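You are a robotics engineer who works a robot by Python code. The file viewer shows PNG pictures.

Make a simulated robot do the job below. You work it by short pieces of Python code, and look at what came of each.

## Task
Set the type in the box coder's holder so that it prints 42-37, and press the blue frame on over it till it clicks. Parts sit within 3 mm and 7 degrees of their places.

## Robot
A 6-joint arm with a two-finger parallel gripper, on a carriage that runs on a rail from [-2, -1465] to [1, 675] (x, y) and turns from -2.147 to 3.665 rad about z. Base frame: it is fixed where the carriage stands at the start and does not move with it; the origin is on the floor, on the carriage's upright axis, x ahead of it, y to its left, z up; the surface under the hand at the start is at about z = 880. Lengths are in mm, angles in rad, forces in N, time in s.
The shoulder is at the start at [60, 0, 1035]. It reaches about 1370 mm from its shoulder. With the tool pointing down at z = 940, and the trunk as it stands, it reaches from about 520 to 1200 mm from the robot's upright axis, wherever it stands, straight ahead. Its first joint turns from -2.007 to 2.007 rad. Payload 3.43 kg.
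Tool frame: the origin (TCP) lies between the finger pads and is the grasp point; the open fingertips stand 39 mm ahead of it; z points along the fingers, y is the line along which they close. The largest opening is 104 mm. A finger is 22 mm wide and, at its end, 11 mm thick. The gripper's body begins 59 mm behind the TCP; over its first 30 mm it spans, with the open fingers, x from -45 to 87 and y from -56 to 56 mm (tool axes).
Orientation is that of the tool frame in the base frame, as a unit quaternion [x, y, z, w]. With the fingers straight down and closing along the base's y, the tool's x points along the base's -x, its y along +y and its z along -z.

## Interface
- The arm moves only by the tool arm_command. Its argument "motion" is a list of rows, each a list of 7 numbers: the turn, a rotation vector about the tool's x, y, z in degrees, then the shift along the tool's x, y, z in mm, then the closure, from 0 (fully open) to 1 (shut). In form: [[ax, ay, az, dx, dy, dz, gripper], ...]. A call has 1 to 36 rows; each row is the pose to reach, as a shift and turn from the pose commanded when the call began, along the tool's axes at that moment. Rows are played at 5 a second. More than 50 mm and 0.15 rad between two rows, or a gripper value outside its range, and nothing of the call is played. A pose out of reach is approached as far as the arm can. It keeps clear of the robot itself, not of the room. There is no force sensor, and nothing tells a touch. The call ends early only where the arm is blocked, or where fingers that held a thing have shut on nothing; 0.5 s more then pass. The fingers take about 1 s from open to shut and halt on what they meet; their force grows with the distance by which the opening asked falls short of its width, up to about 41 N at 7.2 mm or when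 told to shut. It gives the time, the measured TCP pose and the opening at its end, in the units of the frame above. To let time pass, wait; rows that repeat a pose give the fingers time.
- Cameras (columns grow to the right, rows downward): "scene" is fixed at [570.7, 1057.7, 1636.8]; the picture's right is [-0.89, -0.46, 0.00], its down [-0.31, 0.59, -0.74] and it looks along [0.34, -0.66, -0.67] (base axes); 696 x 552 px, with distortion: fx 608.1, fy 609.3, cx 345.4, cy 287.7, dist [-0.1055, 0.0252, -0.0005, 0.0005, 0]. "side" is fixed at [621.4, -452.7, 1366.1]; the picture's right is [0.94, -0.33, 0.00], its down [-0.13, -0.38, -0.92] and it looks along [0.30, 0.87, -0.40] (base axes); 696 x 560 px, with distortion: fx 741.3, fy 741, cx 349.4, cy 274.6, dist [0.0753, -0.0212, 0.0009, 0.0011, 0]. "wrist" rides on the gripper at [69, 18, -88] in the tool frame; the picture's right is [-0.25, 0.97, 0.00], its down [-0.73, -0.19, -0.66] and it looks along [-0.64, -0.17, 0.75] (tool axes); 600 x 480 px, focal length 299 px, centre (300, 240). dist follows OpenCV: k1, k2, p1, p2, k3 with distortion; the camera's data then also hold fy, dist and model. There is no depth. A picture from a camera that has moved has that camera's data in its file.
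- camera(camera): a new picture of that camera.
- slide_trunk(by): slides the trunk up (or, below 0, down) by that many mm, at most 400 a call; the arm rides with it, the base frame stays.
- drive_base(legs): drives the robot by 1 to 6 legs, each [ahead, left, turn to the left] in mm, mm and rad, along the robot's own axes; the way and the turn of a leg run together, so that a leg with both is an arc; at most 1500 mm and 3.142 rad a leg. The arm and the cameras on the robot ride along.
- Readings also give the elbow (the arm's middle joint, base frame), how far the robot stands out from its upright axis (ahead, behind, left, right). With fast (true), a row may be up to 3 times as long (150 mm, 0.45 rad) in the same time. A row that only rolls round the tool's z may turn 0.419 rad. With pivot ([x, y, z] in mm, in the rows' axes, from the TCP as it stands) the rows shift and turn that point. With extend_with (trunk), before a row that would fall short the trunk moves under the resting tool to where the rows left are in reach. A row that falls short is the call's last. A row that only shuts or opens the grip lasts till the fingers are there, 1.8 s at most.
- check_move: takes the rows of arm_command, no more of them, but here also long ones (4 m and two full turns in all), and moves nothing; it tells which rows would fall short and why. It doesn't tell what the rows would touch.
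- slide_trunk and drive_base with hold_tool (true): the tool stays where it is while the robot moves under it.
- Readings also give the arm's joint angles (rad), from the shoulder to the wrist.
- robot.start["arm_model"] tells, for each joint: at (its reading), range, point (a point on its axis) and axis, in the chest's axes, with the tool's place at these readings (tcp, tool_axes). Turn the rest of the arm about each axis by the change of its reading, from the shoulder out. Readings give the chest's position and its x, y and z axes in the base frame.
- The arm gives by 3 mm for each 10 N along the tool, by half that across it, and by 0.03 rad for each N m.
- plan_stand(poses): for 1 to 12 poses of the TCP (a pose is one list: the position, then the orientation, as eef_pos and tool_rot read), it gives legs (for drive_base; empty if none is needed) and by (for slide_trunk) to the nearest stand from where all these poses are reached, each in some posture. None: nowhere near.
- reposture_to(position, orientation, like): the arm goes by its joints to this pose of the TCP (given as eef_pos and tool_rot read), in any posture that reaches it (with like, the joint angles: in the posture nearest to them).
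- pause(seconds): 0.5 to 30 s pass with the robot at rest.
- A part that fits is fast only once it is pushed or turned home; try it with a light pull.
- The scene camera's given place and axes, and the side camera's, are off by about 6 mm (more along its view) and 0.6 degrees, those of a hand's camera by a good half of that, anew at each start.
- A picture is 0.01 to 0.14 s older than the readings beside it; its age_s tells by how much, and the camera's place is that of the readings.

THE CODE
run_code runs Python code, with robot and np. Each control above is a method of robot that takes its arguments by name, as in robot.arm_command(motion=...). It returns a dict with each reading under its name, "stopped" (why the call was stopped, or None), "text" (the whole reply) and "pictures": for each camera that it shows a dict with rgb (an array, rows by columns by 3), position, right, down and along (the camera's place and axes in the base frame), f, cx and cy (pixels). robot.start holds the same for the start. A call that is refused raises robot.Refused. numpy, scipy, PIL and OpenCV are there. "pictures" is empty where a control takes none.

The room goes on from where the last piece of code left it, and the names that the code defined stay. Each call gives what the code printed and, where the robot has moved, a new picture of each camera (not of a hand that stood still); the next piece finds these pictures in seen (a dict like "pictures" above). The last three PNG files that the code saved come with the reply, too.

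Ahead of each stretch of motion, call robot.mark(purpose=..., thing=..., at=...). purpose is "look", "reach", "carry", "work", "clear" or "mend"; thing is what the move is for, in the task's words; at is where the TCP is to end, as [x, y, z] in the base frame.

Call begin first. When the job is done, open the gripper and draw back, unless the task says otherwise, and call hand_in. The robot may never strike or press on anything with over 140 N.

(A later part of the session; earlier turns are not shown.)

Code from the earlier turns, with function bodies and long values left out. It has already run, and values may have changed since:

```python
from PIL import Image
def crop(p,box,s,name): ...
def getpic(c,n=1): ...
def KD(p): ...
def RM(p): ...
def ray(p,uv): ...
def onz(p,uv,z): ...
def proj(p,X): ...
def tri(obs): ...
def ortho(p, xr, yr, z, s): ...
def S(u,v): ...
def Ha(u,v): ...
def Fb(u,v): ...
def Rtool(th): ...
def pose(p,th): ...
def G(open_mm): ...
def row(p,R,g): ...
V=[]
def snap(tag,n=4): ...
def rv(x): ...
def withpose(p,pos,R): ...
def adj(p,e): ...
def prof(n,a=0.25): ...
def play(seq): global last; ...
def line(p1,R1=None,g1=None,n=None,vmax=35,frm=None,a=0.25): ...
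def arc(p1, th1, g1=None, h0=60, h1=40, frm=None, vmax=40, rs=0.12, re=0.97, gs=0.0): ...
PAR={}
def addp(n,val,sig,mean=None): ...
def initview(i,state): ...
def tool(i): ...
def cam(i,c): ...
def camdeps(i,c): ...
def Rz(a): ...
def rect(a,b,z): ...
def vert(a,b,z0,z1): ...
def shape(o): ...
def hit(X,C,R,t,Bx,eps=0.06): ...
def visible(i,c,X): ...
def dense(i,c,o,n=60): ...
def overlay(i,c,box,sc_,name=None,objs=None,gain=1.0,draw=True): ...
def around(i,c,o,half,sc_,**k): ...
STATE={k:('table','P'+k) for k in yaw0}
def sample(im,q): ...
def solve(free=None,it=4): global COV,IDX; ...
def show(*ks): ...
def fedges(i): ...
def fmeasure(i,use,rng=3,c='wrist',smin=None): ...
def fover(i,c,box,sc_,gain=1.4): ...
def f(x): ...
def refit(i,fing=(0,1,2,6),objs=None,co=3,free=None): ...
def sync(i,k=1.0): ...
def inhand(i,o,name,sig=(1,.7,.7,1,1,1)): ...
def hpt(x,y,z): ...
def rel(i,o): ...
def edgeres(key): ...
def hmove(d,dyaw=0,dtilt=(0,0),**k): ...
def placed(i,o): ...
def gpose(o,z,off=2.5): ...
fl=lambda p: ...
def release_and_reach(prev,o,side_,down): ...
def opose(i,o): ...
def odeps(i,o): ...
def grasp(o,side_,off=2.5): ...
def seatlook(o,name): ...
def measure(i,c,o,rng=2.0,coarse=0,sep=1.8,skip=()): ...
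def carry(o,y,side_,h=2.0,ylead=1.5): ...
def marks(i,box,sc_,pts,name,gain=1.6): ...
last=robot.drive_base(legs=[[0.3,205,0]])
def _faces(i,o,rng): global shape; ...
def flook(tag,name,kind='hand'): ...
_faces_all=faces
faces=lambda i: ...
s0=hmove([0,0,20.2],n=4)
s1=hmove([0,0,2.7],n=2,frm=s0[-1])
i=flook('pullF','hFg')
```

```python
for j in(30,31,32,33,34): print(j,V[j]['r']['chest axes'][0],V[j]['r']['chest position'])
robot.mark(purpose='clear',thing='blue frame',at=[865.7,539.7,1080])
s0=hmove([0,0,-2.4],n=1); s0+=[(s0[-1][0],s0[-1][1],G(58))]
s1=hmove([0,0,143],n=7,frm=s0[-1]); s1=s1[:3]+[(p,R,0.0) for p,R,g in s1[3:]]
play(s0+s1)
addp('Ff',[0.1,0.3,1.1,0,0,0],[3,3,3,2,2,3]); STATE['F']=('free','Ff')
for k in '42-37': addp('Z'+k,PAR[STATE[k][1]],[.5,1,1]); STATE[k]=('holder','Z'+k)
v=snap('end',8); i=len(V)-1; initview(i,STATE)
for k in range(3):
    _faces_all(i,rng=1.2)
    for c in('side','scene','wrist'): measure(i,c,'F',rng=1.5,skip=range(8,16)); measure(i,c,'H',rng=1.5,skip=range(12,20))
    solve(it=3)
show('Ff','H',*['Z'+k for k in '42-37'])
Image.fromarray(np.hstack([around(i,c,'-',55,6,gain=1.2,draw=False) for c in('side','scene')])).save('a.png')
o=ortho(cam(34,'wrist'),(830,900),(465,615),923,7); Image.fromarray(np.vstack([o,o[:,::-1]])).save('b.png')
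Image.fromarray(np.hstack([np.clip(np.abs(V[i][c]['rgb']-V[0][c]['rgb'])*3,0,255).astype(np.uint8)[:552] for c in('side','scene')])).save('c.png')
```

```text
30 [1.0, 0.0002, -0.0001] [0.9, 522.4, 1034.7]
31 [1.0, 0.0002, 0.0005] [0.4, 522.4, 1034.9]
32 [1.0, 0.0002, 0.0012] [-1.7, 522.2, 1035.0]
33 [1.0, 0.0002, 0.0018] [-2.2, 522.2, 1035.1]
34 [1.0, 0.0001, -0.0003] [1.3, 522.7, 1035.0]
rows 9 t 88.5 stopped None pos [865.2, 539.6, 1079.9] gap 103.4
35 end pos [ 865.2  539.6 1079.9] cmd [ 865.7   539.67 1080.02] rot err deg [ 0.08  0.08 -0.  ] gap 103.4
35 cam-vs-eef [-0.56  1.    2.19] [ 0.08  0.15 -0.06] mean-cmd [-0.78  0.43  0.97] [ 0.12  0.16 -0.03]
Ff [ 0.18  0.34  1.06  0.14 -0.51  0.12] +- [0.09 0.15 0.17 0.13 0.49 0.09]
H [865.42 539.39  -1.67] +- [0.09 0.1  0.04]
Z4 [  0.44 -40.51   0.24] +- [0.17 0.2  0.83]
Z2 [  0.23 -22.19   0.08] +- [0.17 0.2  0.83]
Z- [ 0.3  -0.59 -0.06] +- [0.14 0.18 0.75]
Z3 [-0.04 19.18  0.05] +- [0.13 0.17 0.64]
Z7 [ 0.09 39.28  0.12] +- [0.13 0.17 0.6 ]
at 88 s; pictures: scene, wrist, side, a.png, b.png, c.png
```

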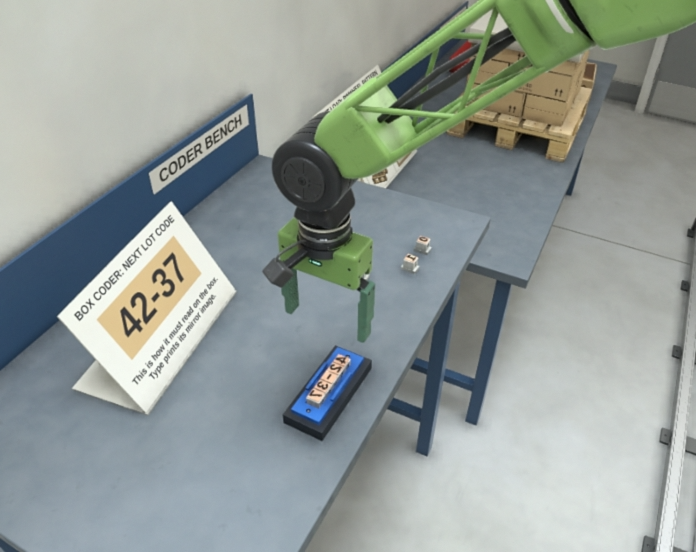

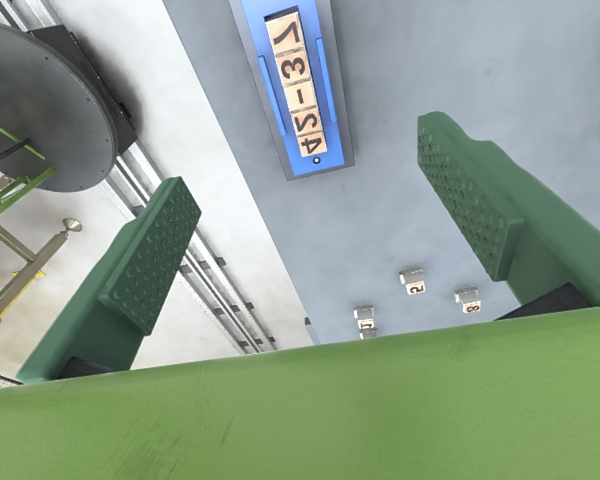

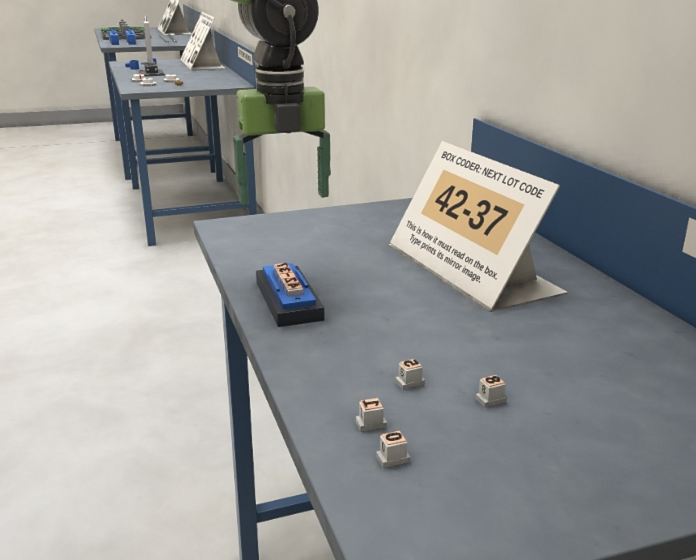

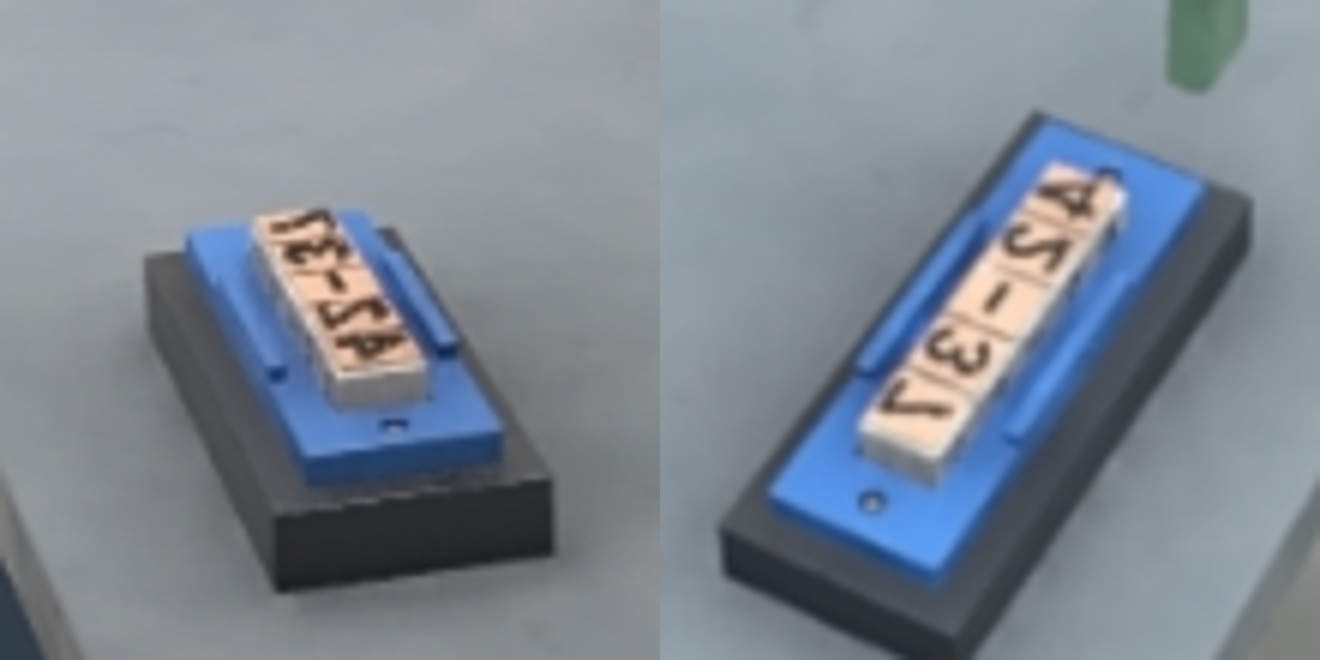

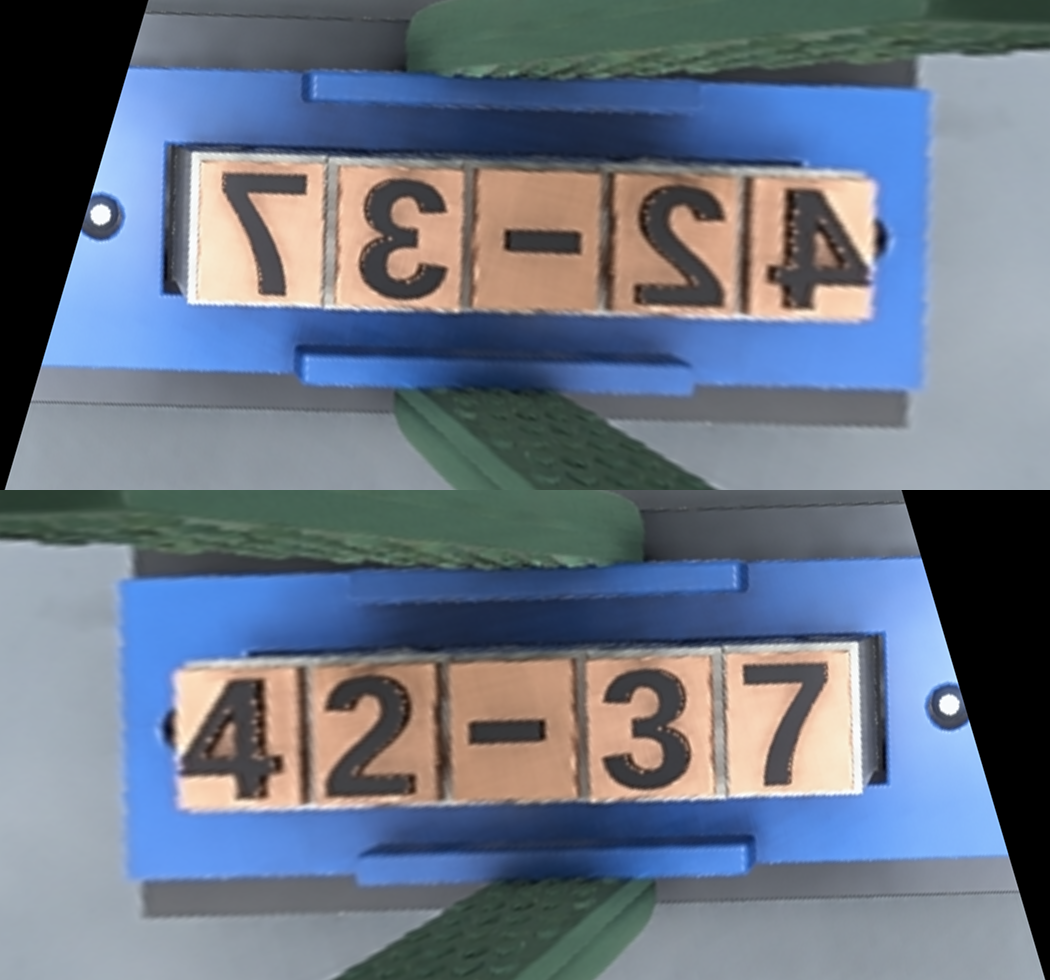

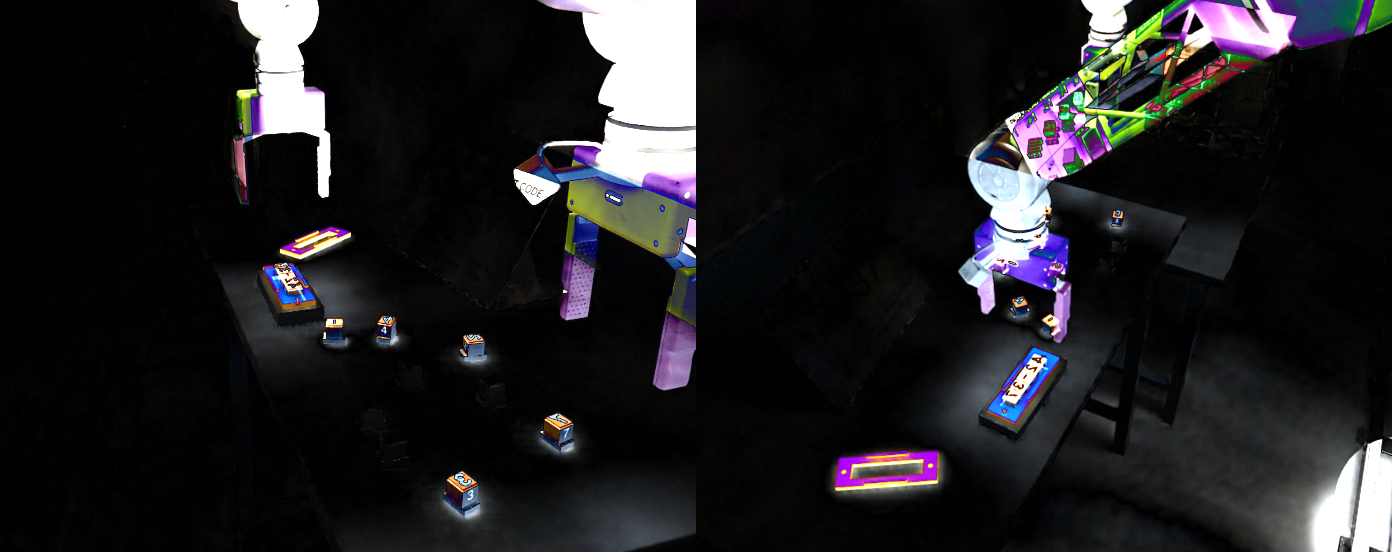

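Request:
hand_in()

```text
Handed in.
```

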